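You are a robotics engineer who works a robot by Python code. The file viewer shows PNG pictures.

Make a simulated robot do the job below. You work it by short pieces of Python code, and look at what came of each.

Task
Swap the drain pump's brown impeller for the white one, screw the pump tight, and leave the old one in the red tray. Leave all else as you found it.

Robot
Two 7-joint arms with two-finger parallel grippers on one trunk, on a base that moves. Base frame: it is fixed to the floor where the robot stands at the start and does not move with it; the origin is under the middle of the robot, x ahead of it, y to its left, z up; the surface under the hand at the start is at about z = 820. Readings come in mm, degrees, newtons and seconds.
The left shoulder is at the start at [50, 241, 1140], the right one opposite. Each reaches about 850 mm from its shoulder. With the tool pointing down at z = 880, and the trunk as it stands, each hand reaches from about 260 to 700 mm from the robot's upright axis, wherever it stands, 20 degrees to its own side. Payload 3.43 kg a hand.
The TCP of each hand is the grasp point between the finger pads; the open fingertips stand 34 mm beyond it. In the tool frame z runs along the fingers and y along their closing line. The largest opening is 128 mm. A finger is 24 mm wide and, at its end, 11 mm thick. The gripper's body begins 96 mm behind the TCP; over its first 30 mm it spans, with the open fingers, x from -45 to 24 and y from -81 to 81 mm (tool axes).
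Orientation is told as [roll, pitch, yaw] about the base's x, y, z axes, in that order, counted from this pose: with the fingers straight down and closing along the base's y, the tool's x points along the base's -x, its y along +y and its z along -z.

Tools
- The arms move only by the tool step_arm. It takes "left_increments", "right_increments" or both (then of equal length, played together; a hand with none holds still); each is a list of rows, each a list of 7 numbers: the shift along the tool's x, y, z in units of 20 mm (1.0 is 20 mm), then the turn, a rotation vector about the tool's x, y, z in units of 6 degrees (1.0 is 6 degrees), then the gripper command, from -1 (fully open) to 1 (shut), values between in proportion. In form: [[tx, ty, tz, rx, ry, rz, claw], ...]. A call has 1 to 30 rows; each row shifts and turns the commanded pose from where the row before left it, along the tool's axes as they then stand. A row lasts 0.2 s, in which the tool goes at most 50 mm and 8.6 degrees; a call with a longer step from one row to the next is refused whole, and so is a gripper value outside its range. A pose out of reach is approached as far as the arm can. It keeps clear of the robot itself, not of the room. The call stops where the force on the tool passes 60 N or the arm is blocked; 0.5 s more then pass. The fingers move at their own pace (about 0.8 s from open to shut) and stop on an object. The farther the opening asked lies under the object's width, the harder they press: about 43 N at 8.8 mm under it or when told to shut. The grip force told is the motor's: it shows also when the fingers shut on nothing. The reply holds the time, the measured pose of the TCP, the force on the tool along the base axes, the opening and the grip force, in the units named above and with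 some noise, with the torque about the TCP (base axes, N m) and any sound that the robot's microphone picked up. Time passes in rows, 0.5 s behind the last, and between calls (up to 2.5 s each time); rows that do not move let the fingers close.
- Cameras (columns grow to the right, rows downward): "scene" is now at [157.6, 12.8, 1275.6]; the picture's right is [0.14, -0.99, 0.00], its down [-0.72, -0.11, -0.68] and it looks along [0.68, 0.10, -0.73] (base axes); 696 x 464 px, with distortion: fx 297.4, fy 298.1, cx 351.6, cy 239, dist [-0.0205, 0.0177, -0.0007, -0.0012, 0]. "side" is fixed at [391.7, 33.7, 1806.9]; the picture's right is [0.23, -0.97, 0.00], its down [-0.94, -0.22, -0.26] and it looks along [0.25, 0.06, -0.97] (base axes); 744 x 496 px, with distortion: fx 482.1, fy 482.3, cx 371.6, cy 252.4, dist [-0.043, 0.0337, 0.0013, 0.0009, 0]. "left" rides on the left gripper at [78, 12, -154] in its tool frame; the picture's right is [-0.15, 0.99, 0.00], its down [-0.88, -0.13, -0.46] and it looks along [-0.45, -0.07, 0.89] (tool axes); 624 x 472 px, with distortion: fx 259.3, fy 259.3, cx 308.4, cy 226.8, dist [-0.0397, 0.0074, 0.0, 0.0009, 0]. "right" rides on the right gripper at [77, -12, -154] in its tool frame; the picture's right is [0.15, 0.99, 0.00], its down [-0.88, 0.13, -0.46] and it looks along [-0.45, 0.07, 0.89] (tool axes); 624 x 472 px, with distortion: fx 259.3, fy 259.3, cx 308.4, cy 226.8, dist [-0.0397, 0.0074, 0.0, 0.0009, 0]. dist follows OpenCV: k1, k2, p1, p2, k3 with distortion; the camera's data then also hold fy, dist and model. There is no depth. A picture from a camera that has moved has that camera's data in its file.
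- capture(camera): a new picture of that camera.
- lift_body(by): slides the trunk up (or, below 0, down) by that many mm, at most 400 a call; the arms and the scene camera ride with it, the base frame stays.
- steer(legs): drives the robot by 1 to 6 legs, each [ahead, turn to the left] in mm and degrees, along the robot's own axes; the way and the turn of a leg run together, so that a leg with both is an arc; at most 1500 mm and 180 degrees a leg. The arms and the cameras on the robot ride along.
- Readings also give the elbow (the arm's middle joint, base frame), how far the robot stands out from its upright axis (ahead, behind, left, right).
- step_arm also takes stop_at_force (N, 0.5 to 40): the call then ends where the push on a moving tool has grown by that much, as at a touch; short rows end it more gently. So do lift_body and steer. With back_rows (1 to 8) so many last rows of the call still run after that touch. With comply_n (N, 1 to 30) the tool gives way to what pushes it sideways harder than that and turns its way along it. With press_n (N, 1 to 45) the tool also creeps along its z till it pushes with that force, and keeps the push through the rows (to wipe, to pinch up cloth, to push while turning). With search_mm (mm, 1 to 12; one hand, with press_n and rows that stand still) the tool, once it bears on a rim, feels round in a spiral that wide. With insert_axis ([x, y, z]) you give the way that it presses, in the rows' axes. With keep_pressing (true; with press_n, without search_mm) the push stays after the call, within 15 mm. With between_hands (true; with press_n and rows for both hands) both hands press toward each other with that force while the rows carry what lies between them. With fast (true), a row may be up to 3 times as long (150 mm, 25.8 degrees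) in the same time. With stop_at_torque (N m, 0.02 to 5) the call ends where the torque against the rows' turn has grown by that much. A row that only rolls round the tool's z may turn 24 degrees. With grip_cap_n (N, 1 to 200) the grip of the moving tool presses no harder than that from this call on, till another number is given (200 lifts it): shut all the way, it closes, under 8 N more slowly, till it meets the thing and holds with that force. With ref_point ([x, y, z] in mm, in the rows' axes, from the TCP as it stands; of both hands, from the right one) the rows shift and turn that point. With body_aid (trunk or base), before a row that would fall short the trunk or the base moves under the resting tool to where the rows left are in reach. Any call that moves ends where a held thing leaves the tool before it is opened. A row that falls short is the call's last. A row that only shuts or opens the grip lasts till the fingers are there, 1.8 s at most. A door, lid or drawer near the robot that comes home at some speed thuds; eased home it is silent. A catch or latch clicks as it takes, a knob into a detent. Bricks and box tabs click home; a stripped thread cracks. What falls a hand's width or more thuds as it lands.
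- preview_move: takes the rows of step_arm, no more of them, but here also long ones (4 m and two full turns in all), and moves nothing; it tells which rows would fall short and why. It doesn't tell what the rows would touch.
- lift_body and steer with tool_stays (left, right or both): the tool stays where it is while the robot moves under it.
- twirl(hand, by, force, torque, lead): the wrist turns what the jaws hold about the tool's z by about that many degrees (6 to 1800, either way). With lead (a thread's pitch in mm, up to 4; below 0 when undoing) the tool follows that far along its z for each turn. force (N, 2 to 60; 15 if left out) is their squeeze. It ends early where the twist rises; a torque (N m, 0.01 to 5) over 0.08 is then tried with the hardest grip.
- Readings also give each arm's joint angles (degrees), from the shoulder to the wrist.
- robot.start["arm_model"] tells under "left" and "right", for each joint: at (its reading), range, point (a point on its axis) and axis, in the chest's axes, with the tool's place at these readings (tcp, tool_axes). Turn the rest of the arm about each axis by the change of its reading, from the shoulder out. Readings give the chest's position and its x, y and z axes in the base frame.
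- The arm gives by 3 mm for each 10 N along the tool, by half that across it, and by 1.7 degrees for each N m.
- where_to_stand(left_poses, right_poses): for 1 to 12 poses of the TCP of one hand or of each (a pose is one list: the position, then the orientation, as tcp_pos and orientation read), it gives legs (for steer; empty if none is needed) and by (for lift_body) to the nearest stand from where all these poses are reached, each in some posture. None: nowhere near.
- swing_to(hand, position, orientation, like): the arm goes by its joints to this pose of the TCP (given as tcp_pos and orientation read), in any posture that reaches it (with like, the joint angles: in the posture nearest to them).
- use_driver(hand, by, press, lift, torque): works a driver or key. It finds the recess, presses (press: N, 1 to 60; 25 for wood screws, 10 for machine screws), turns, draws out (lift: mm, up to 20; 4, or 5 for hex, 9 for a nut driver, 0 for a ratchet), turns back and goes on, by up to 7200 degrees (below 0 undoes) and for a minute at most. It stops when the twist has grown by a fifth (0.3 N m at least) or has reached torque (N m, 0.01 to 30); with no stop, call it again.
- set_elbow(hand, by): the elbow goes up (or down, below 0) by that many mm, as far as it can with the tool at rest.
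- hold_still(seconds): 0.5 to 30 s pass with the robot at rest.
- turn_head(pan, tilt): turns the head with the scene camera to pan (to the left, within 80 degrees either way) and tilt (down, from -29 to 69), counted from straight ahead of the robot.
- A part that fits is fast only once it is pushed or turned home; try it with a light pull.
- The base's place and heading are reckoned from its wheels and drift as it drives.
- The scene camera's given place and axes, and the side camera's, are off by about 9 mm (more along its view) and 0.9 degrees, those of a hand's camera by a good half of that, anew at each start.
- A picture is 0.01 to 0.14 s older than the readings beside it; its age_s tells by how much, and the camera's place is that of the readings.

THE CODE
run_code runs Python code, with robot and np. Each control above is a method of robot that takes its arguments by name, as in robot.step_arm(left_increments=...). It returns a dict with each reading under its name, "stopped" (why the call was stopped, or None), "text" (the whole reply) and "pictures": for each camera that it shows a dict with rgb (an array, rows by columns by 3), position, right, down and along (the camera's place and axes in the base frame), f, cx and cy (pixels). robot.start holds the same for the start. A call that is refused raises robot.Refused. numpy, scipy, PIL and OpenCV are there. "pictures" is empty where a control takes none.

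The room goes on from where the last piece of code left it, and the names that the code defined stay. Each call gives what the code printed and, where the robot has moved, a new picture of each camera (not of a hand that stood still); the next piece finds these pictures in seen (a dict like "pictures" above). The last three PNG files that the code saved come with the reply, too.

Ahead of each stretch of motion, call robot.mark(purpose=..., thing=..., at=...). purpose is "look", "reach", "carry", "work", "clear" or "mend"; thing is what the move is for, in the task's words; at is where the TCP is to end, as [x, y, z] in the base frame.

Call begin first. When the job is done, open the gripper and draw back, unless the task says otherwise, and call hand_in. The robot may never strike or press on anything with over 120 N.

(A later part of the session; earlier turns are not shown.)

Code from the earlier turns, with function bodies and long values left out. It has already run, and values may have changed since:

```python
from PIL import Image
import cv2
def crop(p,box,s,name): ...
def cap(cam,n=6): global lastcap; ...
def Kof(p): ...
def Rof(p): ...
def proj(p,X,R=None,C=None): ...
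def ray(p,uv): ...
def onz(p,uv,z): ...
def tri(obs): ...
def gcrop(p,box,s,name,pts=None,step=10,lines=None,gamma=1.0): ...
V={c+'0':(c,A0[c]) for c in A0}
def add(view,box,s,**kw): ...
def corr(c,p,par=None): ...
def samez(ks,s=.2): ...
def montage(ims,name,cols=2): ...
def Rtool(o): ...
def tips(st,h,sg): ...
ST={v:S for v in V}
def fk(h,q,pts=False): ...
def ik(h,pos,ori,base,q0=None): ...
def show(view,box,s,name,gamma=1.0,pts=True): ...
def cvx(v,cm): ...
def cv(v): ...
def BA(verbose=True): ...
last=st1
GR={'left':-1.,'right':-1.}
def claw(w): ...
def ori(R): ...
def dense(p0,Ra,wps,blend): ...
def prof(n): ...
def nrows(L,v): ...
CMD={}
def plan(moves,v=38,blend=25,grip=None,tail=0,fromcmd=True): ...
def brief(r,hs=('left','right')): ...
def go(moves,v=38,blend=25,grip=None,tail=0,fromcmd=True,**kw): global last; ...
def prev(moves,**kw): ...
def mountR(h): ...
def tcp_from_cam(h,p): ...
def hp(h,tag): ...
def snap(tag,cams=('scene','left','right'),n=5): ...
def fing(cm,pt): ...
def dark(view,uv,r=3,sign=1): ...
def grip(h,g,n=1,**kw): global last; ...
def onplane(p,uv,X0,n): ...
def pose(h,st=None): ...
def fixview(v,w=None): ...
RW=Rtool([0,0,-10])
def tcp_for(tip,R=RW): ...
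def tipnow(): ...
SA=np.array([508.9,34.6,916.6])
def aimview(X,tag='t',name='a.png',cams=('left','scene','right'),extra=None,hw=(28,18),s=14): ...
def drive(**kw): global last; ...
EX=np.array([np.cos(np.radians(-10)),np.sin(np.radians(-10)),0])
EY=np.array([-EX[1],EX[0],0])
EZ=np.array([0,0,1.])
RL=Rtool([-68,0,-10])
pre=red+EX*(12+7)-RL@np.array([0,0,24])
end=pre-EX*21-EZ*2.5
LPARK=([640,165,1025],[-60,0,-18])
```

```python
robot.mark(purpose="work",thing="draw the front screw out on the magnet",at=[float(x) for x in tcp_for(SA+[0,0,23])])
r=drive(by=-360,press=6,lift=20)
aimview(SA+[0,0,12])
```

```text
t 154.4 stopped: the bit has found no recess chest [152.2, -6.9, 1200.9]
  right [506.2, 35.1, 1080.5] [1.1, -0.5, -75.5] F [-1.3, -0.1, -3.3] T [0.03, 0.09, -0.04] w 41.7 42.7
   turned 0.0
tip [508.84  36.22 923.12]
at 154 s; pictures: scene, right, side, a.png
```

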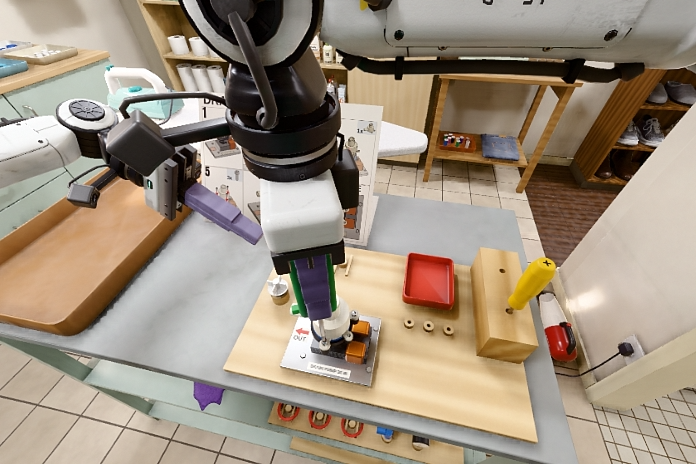

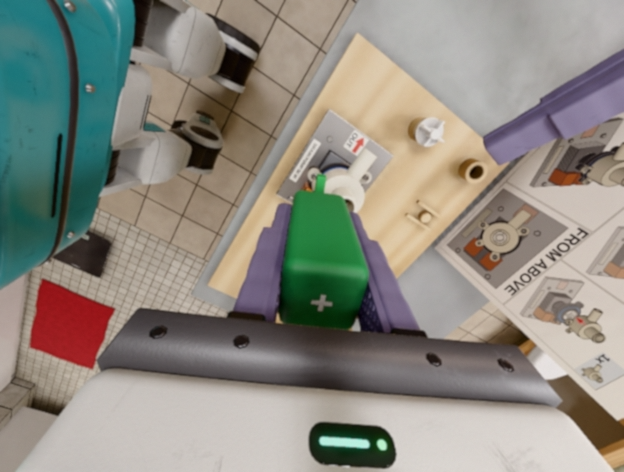

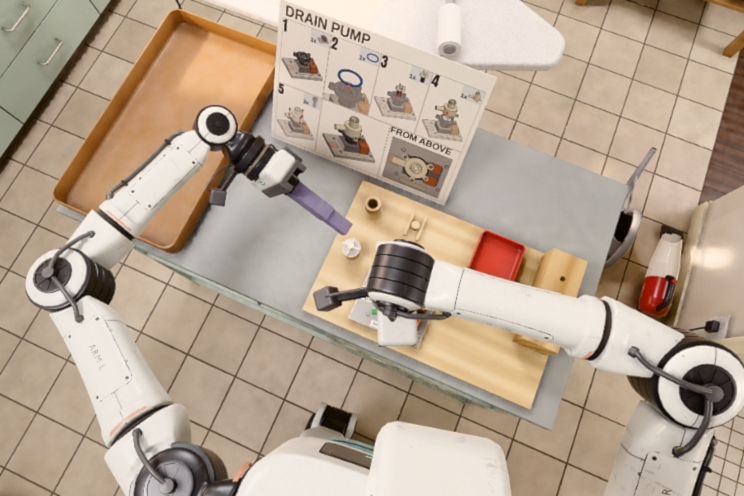

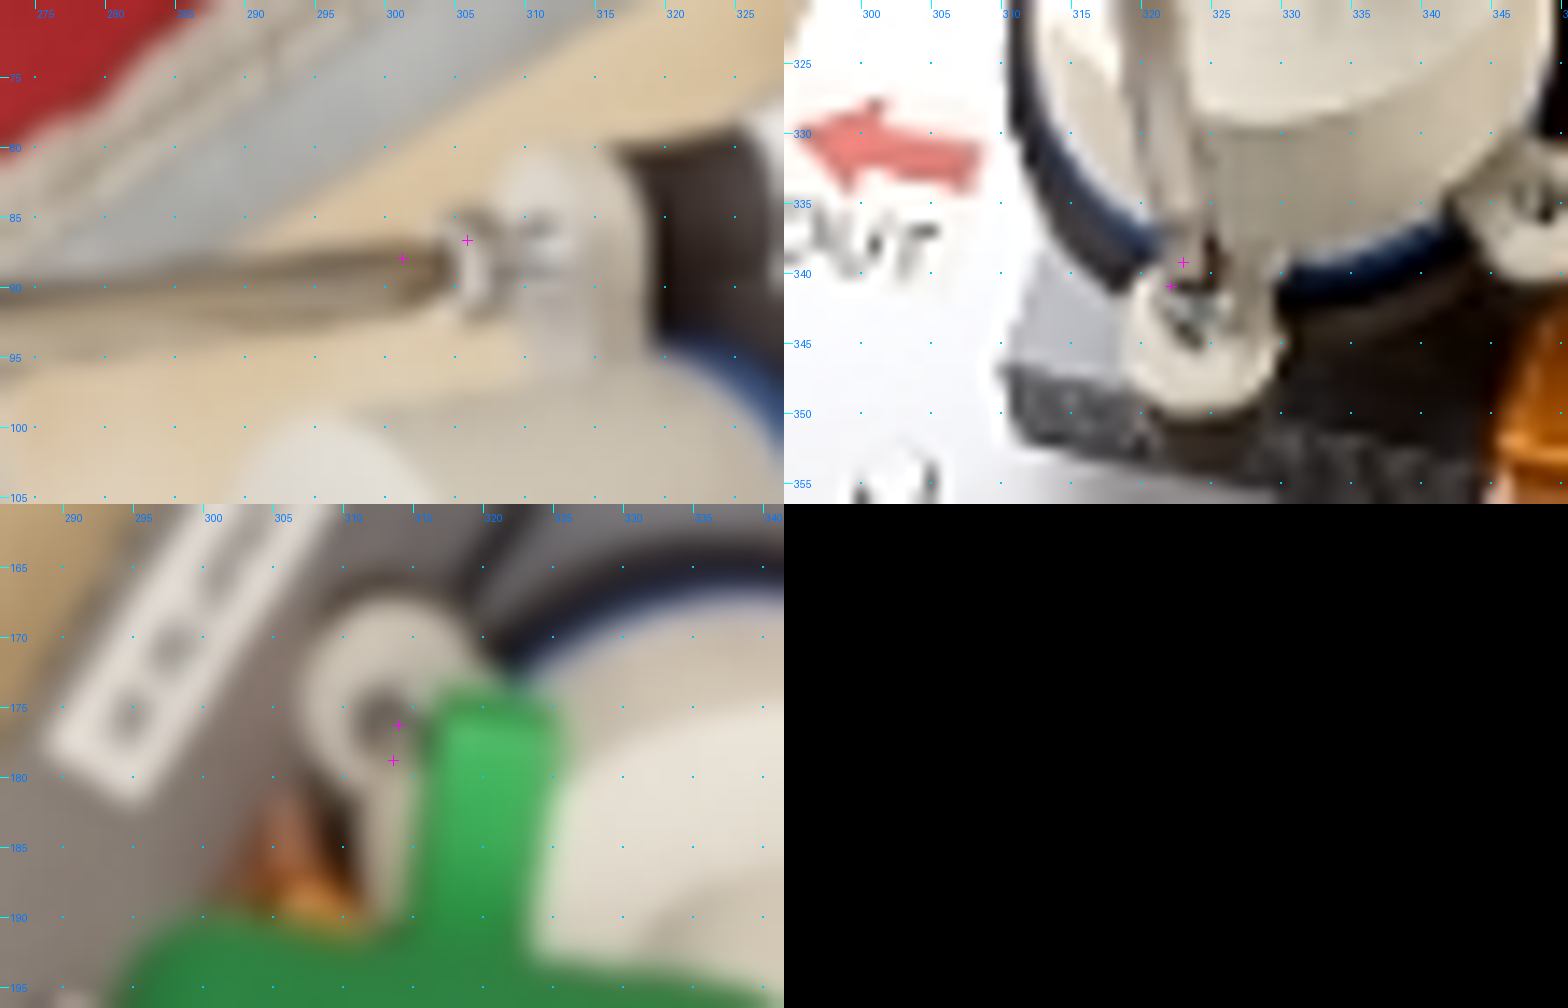

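```python
snap('8',n=10)
a=gcrop(cv('left8'),(288,72,334,104),22,None,step=5)
b=gcrop(cv('left7'),(288,72,334,104),22,None,step=5)
montage([a,b],'a.png',1)
gcrop(cv('left5'),(410,90,490,150),14,'b.png',step=5)
gcrop(cv('right8'),(480,260,624,400),8,'c.png',step=20)
L=cv('left5')
for z in (900,905,910,915,920): print(z,proj(L,[SA[0],SA[1],z]),proj(L,SA*[1,1,0]+[0,0,z]+EY*8.5), proj(cv('left8'),[SA[0],SA[1],z]))
```

```text
900 [[455.41 107.74]] [[465.07 107.65]] [[321.89  84.91]]
905 [[450.56 108.74]] [[460.14 108.68]] [[318.39  85.42]]
910 [[445.64 109.76]] [[455.11 109.74]] [[314.85  85.95]]
915 [[440.64 110.8 ]] [[450.01 110.81]] [[311.26  86.48]]
920 [[435.56 111.86]] [[444.81 111.91]] [[307.62  87.02]]
at 154 s; pictures: a.png, b.png, c.png
```

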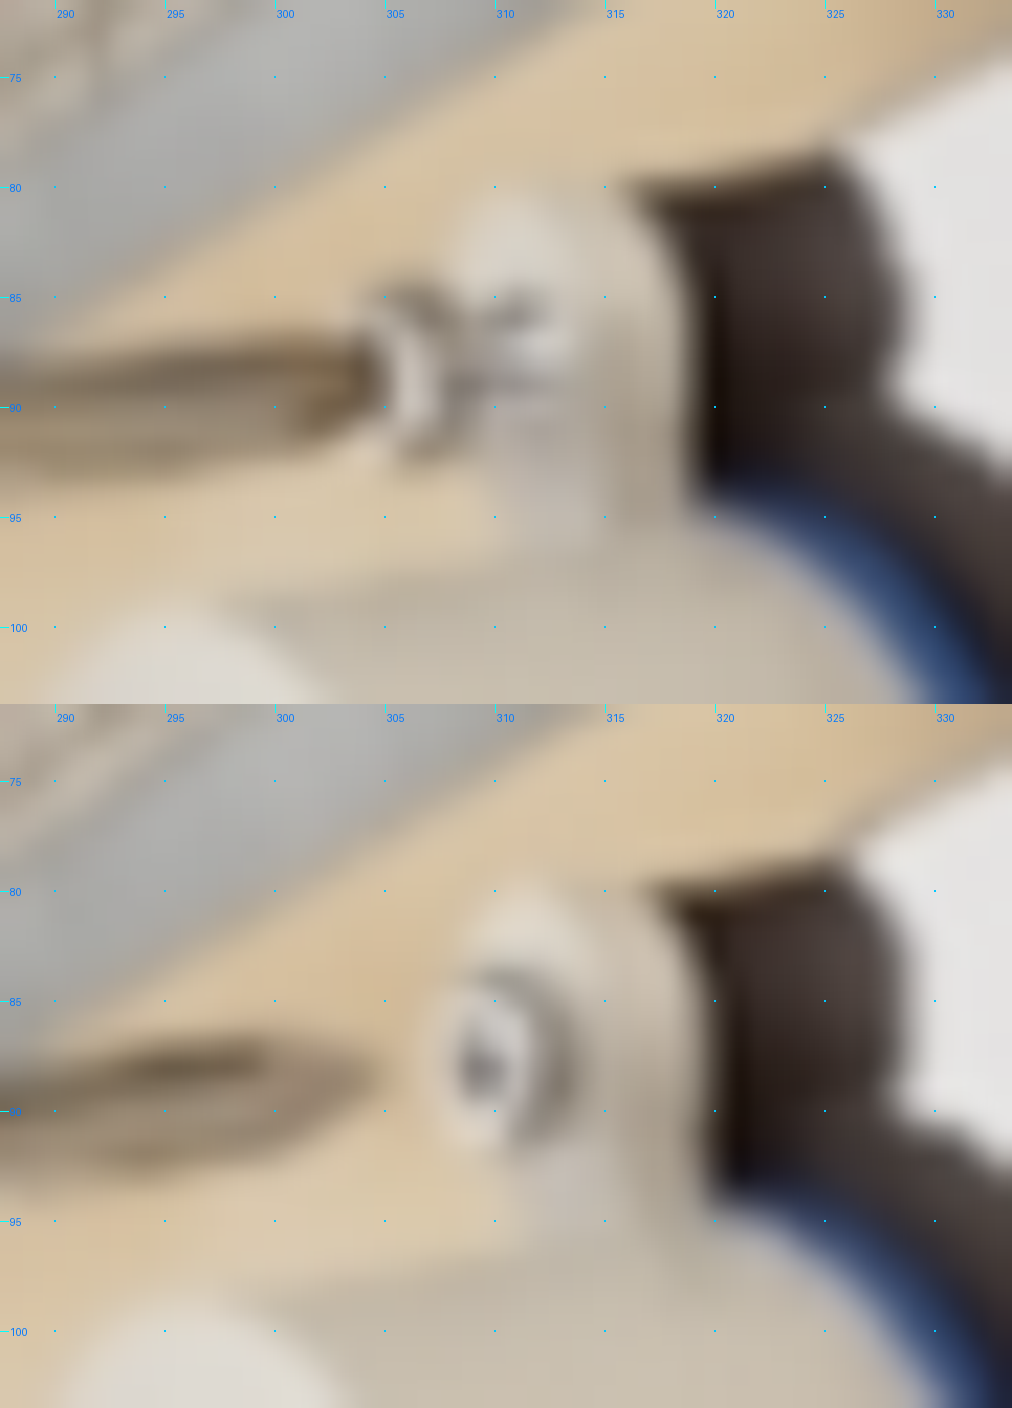

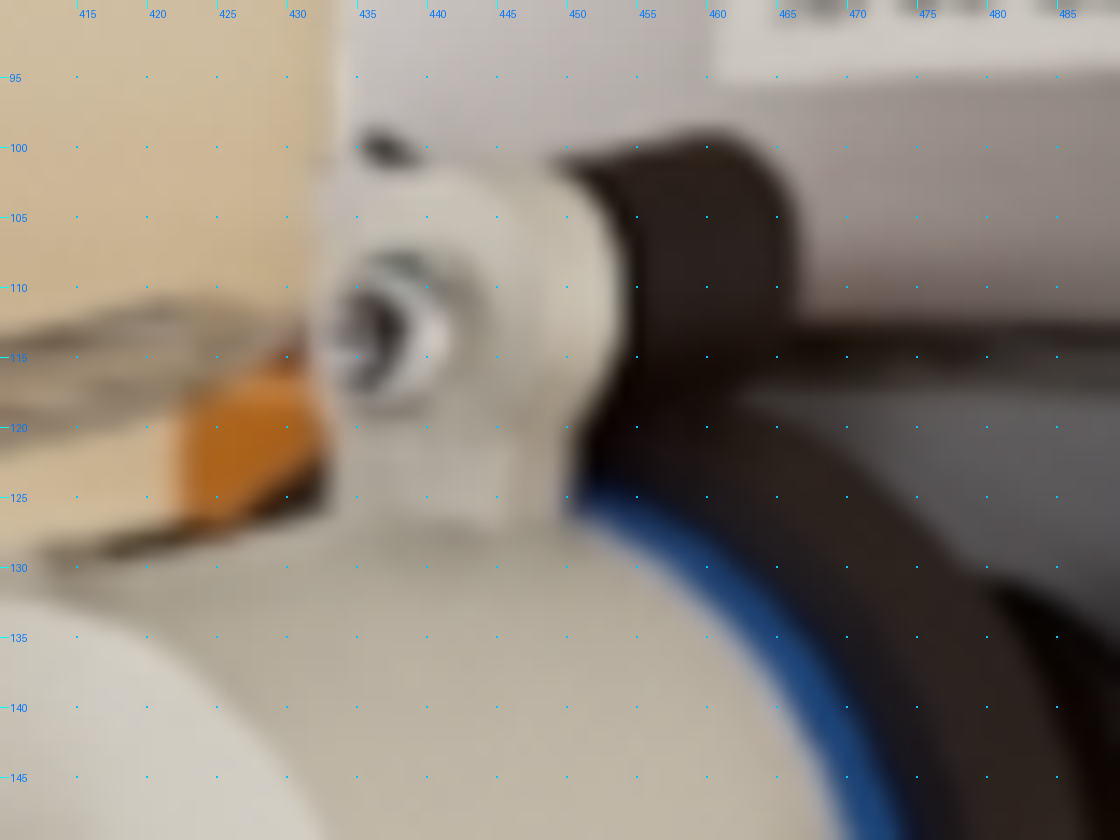

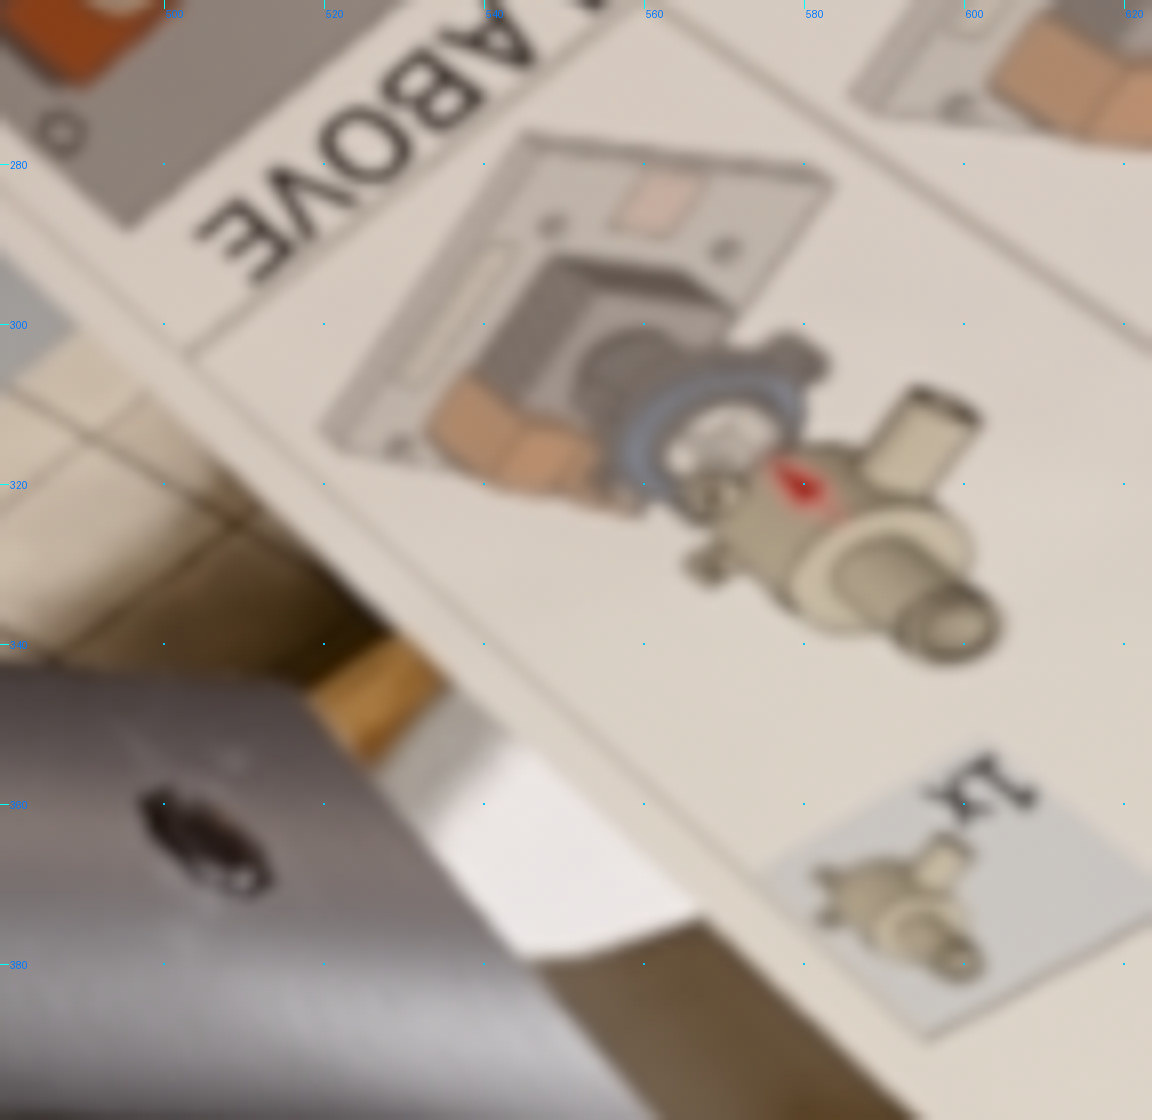

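```python
Rk=Rtool([0,0,-75.5])
tg=tcp_for([509.0,35.0,930],Rk)
robot.mark(purpose="mend",thing="draw the front screw out on the magnet",at=[float(x) for x in tg])
go({'right':[(tg,Rk)]},v=3,tail=1)
print(tipnow())
aimview(SA+[0,0,7])
```

```text
t 155.5 stopped: None chest [152.2, -7.0, 1200.9]
  right [511.0, 32.3, 1087.9] [0.0, -0.1, -75.5] F [0.3, 1.2, -3.1] T [-0.03, -0.01, 0.0] w 41.7 42.8
   right joints allow a turn about the tool's z of [230.0, -150.0]
[510.48  33.46 930.49]
at 156 s; pictures: scene, right, side, a.png
```

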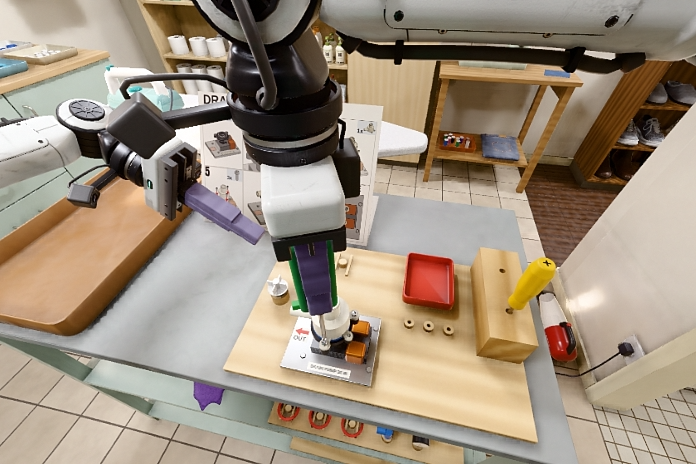

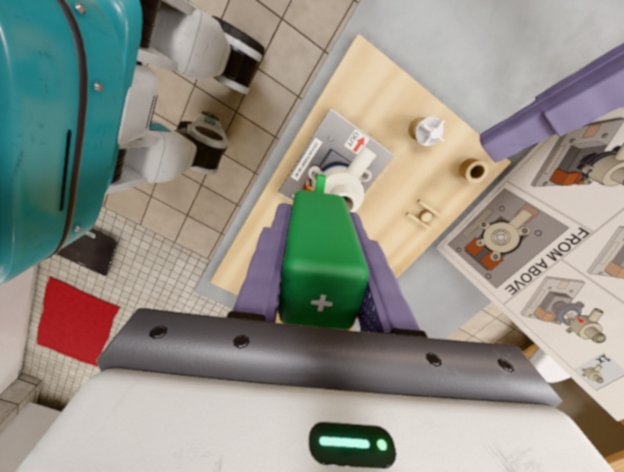

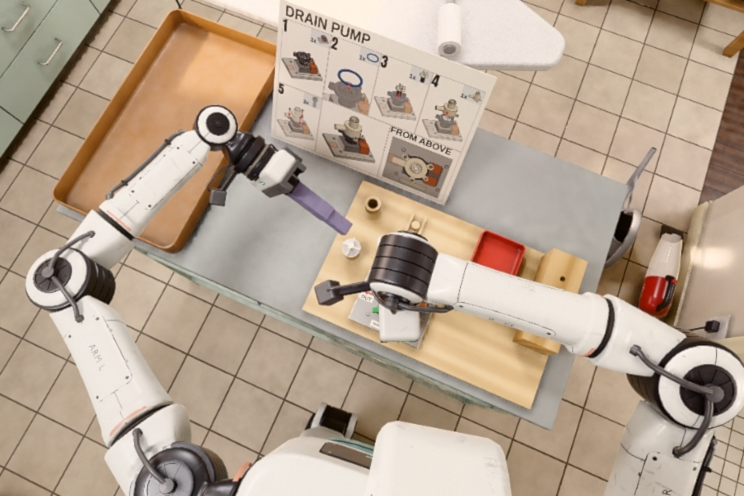

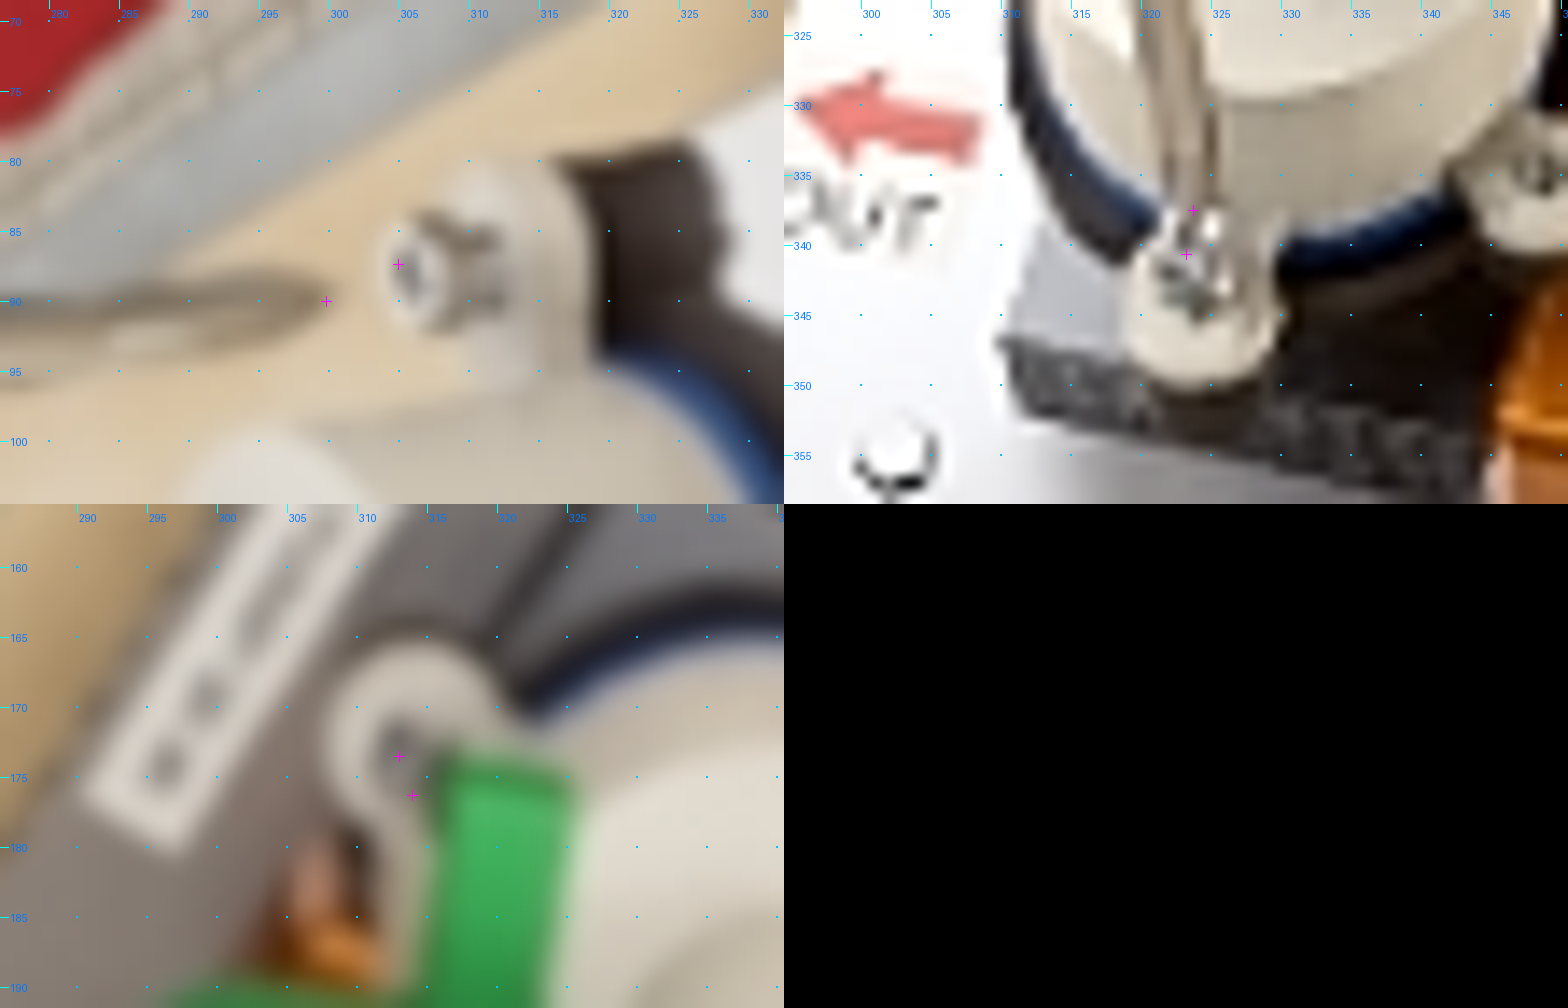

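```python
def nudge(h,d,v=4,tail=0,**kw):
    p,R=CMD[h] if h in CMD else pose(h)
    return go({h:[(p+np.array(d,float),R)]},v=v,tail=tail,**kw)
nudge('right',[-1.3,1.4,-2.2]); print(tipnow())
robot.mark(purpose="work",thing="draw the front screw out on the magnet",at=[float(x) for x in tcp_for(SA+[0,0,23])])
r=drive(by=-360,press=7,lift=20)
aimview(SA+[0,0,12])
```

```text
t 156.0 stopped: None chest [152.2, -7.1, 1200.9]
  right [508.5, 33.1, 1084.3] [0.0, 0.2, -75.6] F [-0.8, -0.2, -2.7] T [0.0, -0.01, -0.02] w 41.7 42.7
   right joints allow a turn about the tool's z of [220.0, -150.0]
[507.64  34.84 926.86]
t 248.0 stopped: the bit has found no recess chest [152.2, -6.9, 1200.9]
  right [510.4, 34.2, 1079.0] [0.1, -0.4, -9.6] F [-0.6, 0.0, -3.4] T [0.0, 0.04, -0.01] w 41.7 43.7
   turned 0.0
tip [509.59  34.11 921.59]
at 248 s; pictures: scene, right, side, a.png
```

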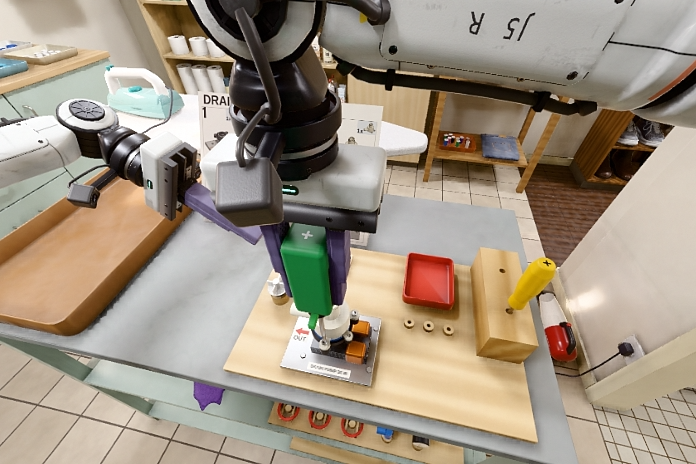

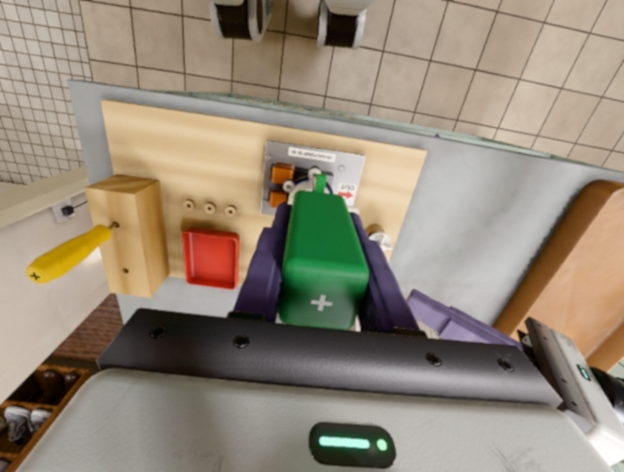

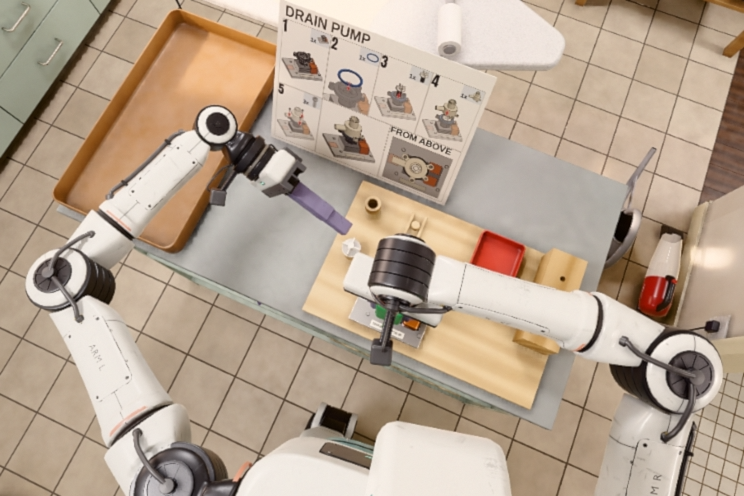

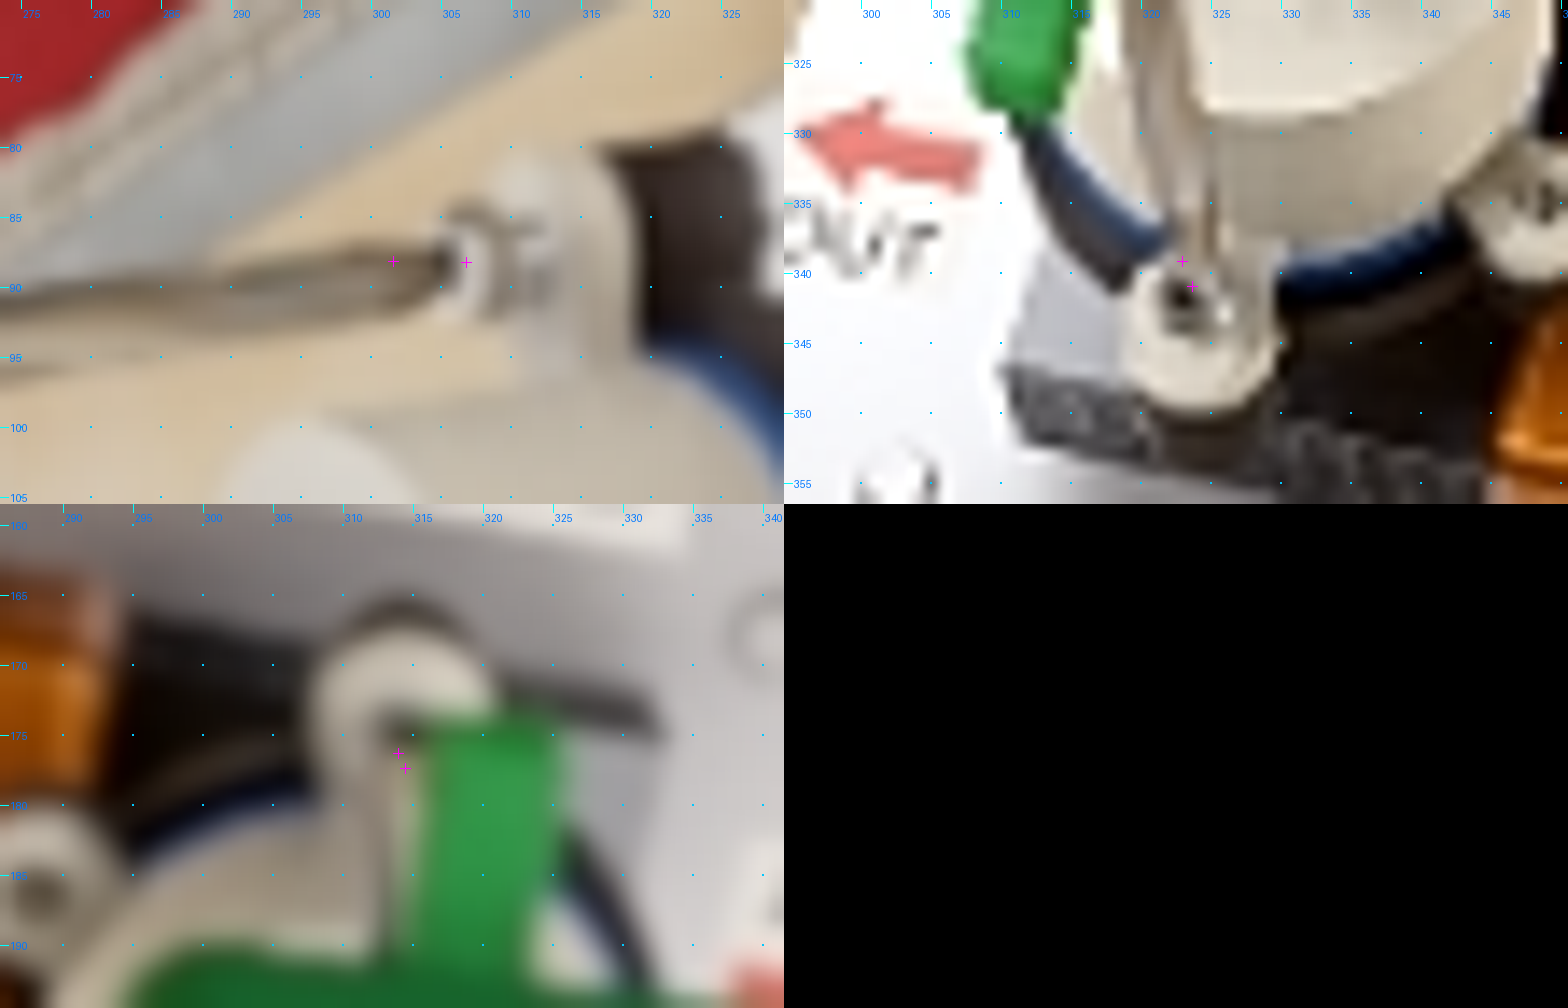

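```python
robot.mark(purpose="mend",thing="seat the bit in the loose front screw",at=[float(x) for x in tcp_for(SA+[0,0,3])])
def still(h,n,**kw):
    global last
    last=robot.step_arm(**{h+'_increments':[[0,0,0,0,0,0,GR[h]]]*n},**kw)
    if kw: CMD.pop(h,None)
    brief(last,[h]); return last
still('right',8,press_n=14); print(tipnow()); print(last['text'][-300:])
aimview(SA+[0,0,7])
```

```text
t 249.8 stopped: None chest [151.1, -6.7, 1201.0]
  right [509.5, 36.1, 1077.8] [0.2, -0.4, -9.7] F [-0.6, -1.0, 12.0] T [-0.07, 0.05, 0.0] w 41.7 43.0
   left_mean force [0.0, -0.13, -0.02]
   right_mean force [-0.31, -0.14, 9.64]
   right joints allow a turn about the tool's z of [290.0, -90.0]
[508.91  36.   920.39]
: [290.0, -90.0]
trunk travel left (down, up): [-372.0, 29.0]
robot x, y, heading: [152.1, -6.3, -5.7]
stands out: [553.0, 280.0, 558.0, 292.0]
chest position: [151.1, -6.7, 1201.0]
chest axes: [[0.9948, -0.1023, 0.0008], [0.1023, 0.9948, 0.0003], [-0.0008, -0.0002, 1.0]]
head pan, tilt: [8.3, 46.8]
at 250 s; pictures: scene, side, a.png
```

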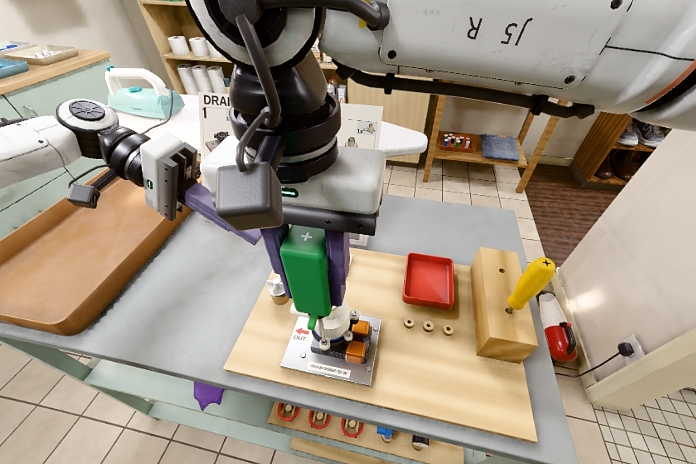

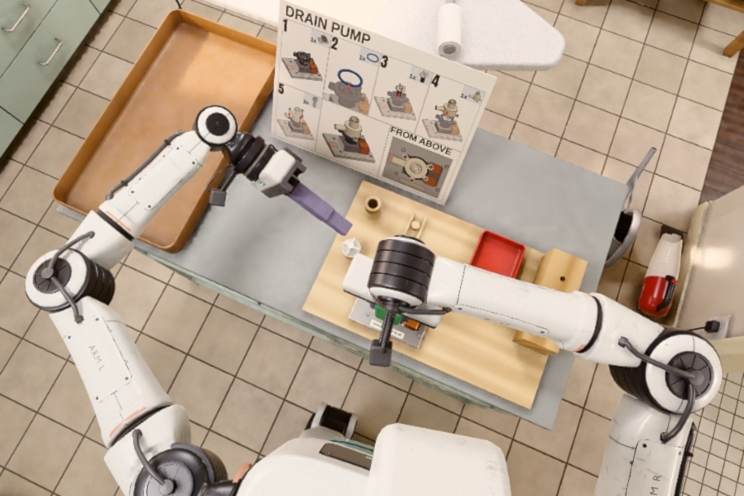

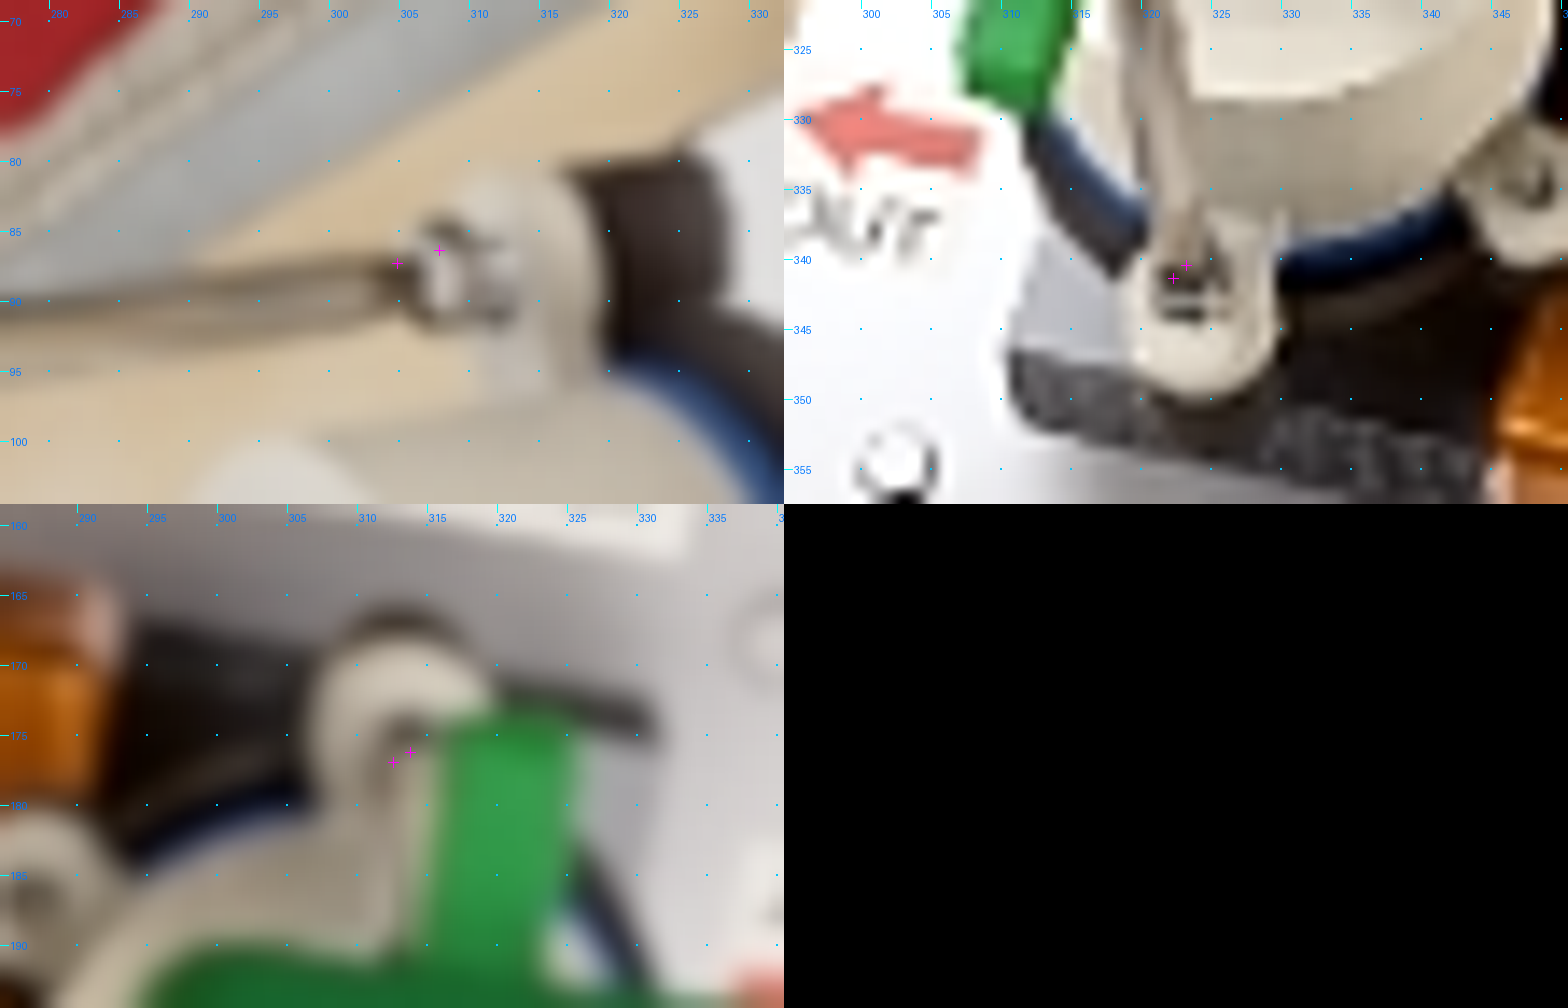

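```python
def zrows(h,dz,**kw):
    global last
    last=robot.step_arm(**{h+'_increments':[[0,0,d/20.,0,0,0,GR[h]] for d in dz]},**kw)
    if h in CMD and not kw: CMD[h]=(CMD[h][0]+CMD[h][1][:,2]*sum(dz),CMD[h][1])
    else: CMD.pop(h,None)
    brief(last,[h]); return last
robot.mark(purpose="work",thing="draw the front screw out on the magnet",at=[float(x) for x in tcp_for(SA+[0,0,18])])
zrows('right',[-1.5,-2,-2,-2,-2,-2,-2,-2,-2,-1.5]); print(tipnow())
aimview(SA+[0,0,12])
```

```text
t 252.5 stopped: None chest [152.6, -6.7, 1200.6]
  right [510.0, 34.4, 1090.8] [0.1, -0.4, -9.6] F [0.0, -0.8, -3.1] T [0.02, -0.01, 0.03] w 41.7 42.9
   right joints allow a turn about the tool's z of [290.0, -90.0]
[509.28  34.3  933.39]
at 253 s; pictures: scene, right, side, a.png
```

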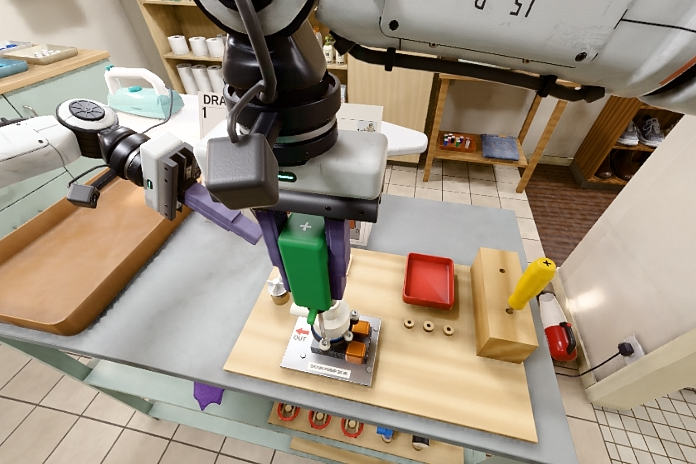

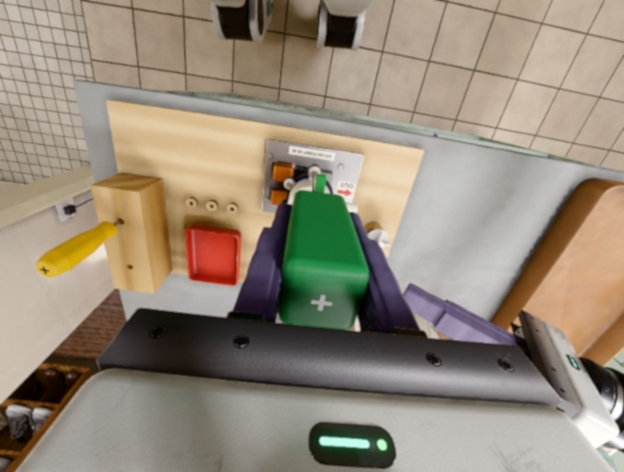

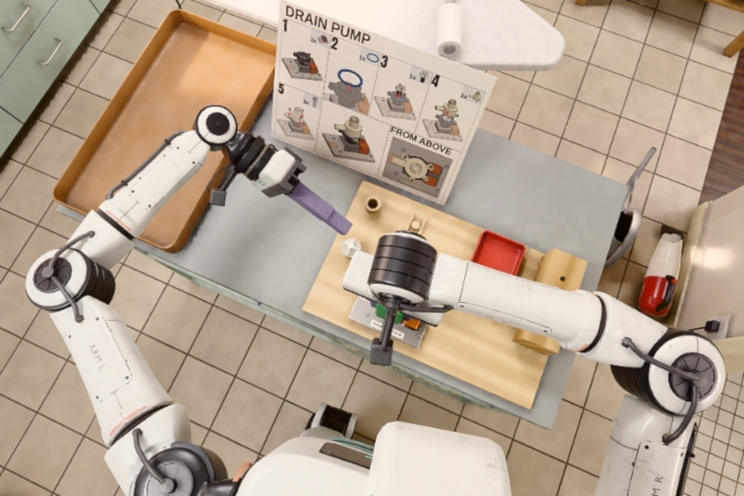

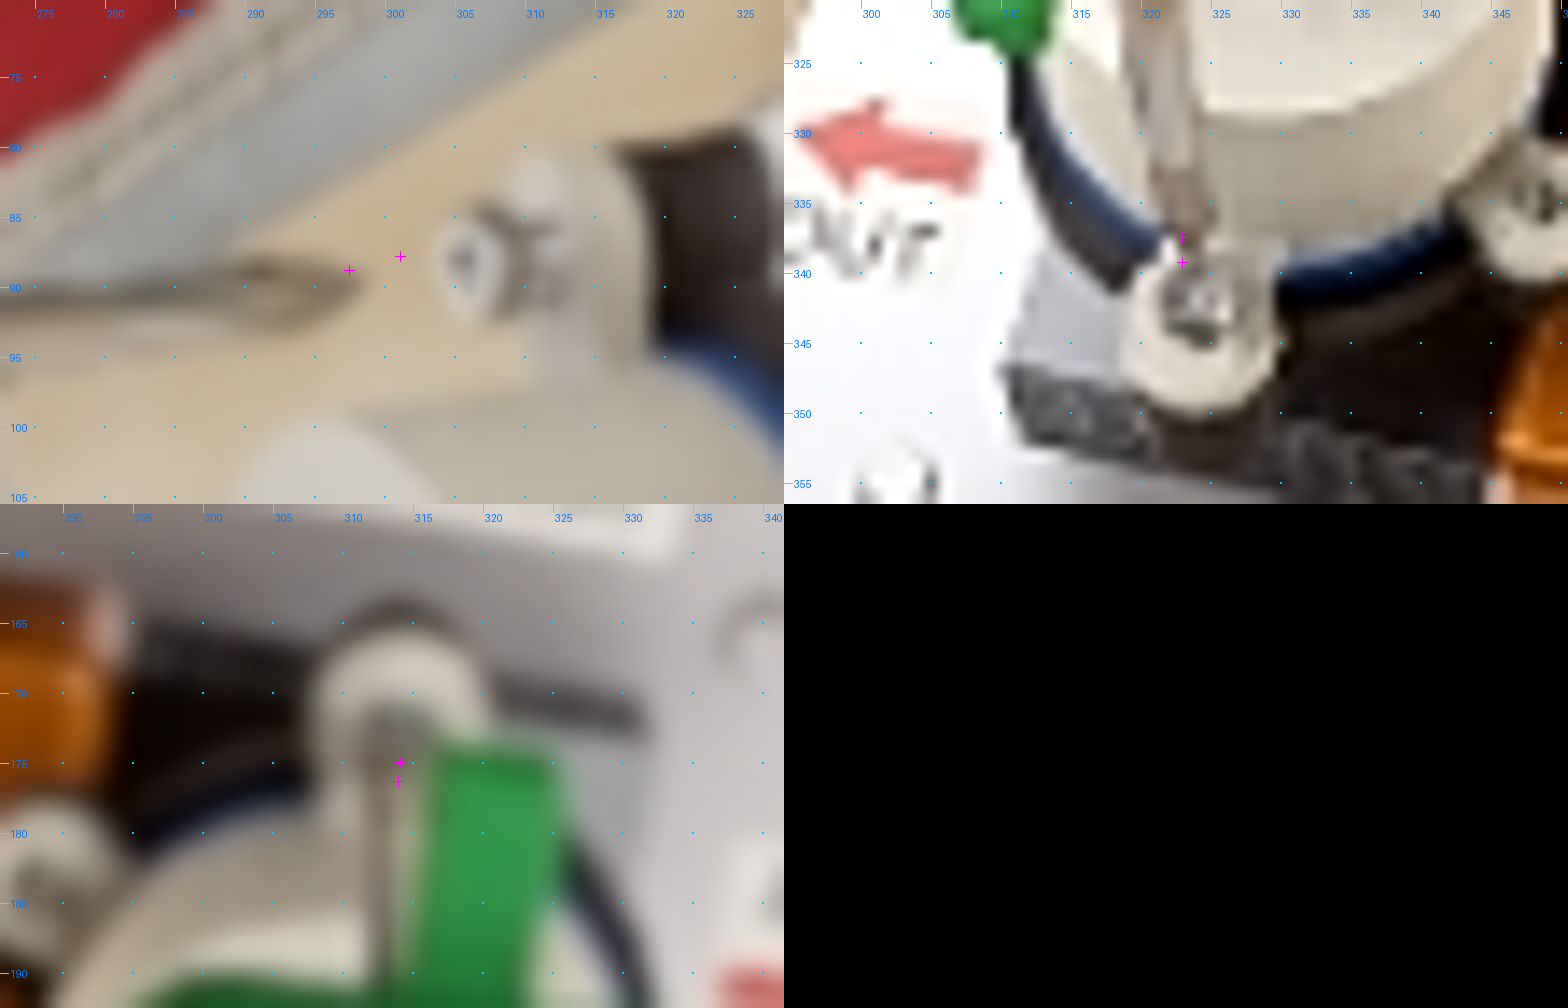

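```python
snap('9',('scene','left','right','side'),n=8)
sd=cv('side0'); s2=cv('scene2')
BL,e1=tri([(sd,(272,136)),(s2,(204,220.5))]); BR,e2=tri([(sd,(444.5,204.5)),(s2,(366,245.5))]); TR,e3=tri([(sd,(496.5,77)),(s2,(383,106))])
print(BL,BR,TR,e1,e2,e3)
eu=(BR-BL); W=np.linalg.norm(eu); eu/=W; ev=TR-BR; ev-=eu*(ev@eu); H=np.linalg.norm(ev); ev/=H; print(W,H)
def rect(q,u0,u1,v0,v1,s):
    uu,vv=np.meshgrid(np.arange(u0,u1,1/s),np.arange(v1,v0,-1/s)); X=BL+uu.reshape(-1,1)*eu+vv.reshape(-1,1)*ev
    m=proj(q,X).reshape(*uu.shape,2).astype(np.float32); return Image.fromarray(cv2.remap(q['rgb'],m[...,0],m[...,1],cv2.INTER_LANCZOS4))
montage([rect(q,0,115,0,160,5) for q in (sd,s2,cv('right8'))],'a.png',3)
```

```text
[861.81 377.08 825.71] [789.34 -32.   822.43] [ 935.16  -58.12 1083.28] [array([-0.1,  0. ]), array([ 0.1, -0. ])] [array([-0.3, -0. ]), array([ 0.3, -0. ])] [array([0.3, 0.1]), array([-0.4,  0. ])]
415.4604468502887 299.9693919853449
at 253 s; pictures: a.png
```

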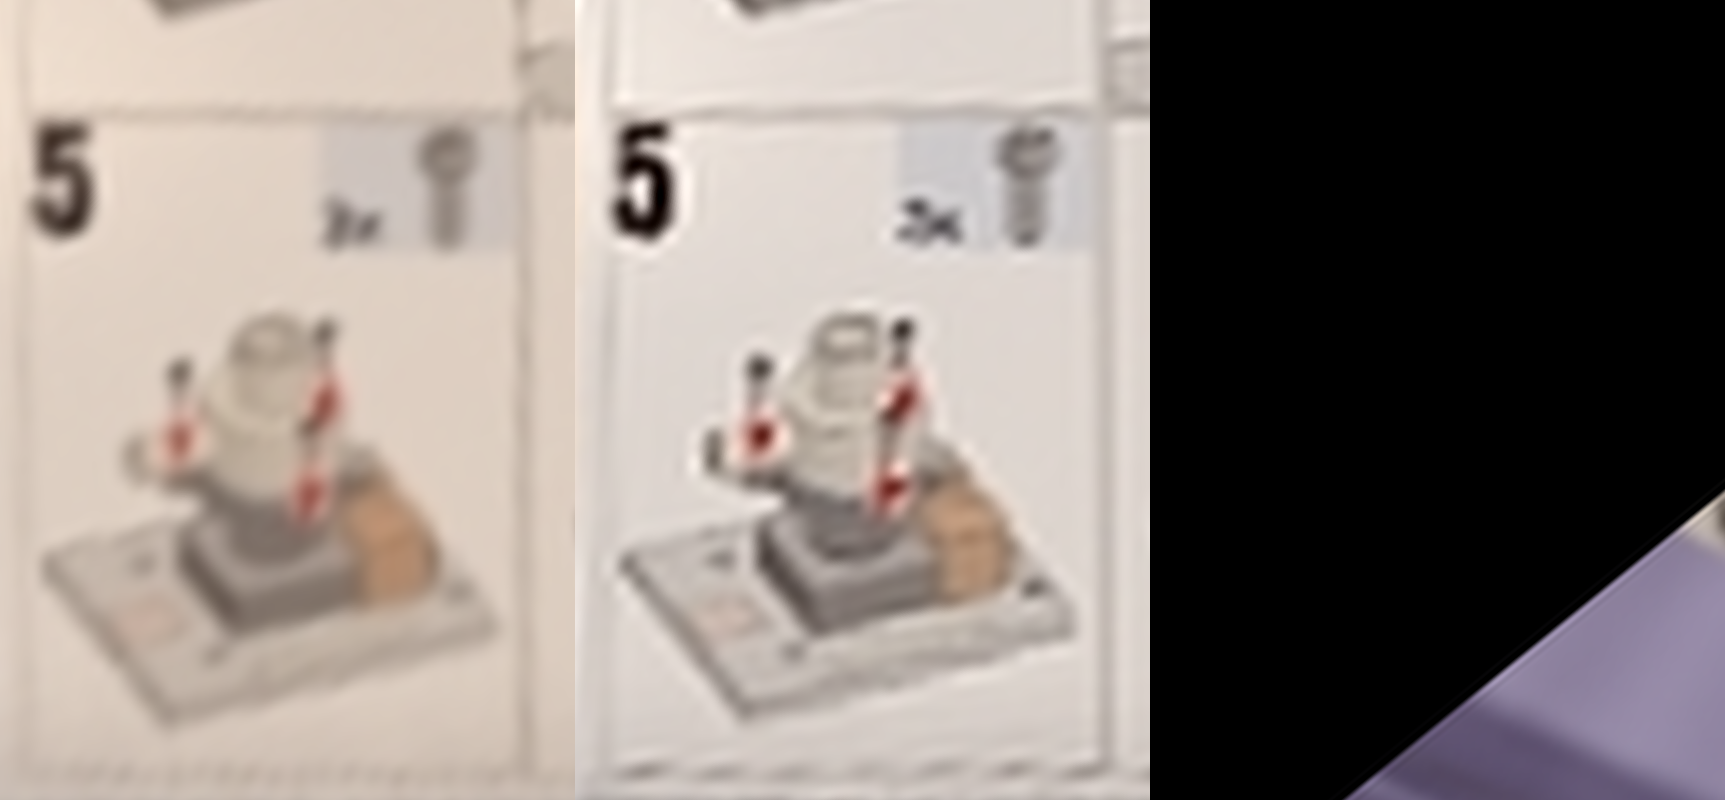

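```python
CEN=np.array([546.1,27.65,0]); HZ=918.2
SA=np.array([509.2,34.7,HZ]); SB=np.array([558.5,-7.8,HZ]); SC=np.array([570.6,56.05,HZ])
def pol(a,r,z): return CEN+np.array([r*np.cos(np.radians(a)),r*np.sin(np.radians(a)),z])
robot.mark(purpose="reach",thing="pump's right screw",at=[float(x) for x in tcp_for(SB+[0,0,6])])
go({'right':[(tcp_for(p),RW) for p in [pol(195,46,935),pol(230,48,935),pol(265,46,934),SB+[0,0,13],SB+[0,0,6]]]},v=16,blend=6,tail=1)
print(tipnow())
aimview(SB,cams=('scene','right'))
```

```text
t 254.7 stopped: None chest [152.6, -6.6, 1200.6]
  right [561.4, -7.1, 1080.3] [-0.1, 0.1, -10.1] F [-0.5, -0.6, -3.8] T [-0.01, 0.01, 0.02] w 41.7 43.0
   right joints allow a turn about the tool's z of [300.0, -80.0]
[559.56  -6.75 922.86]
at 255 s; pictures: scene, right, side, a.png
```

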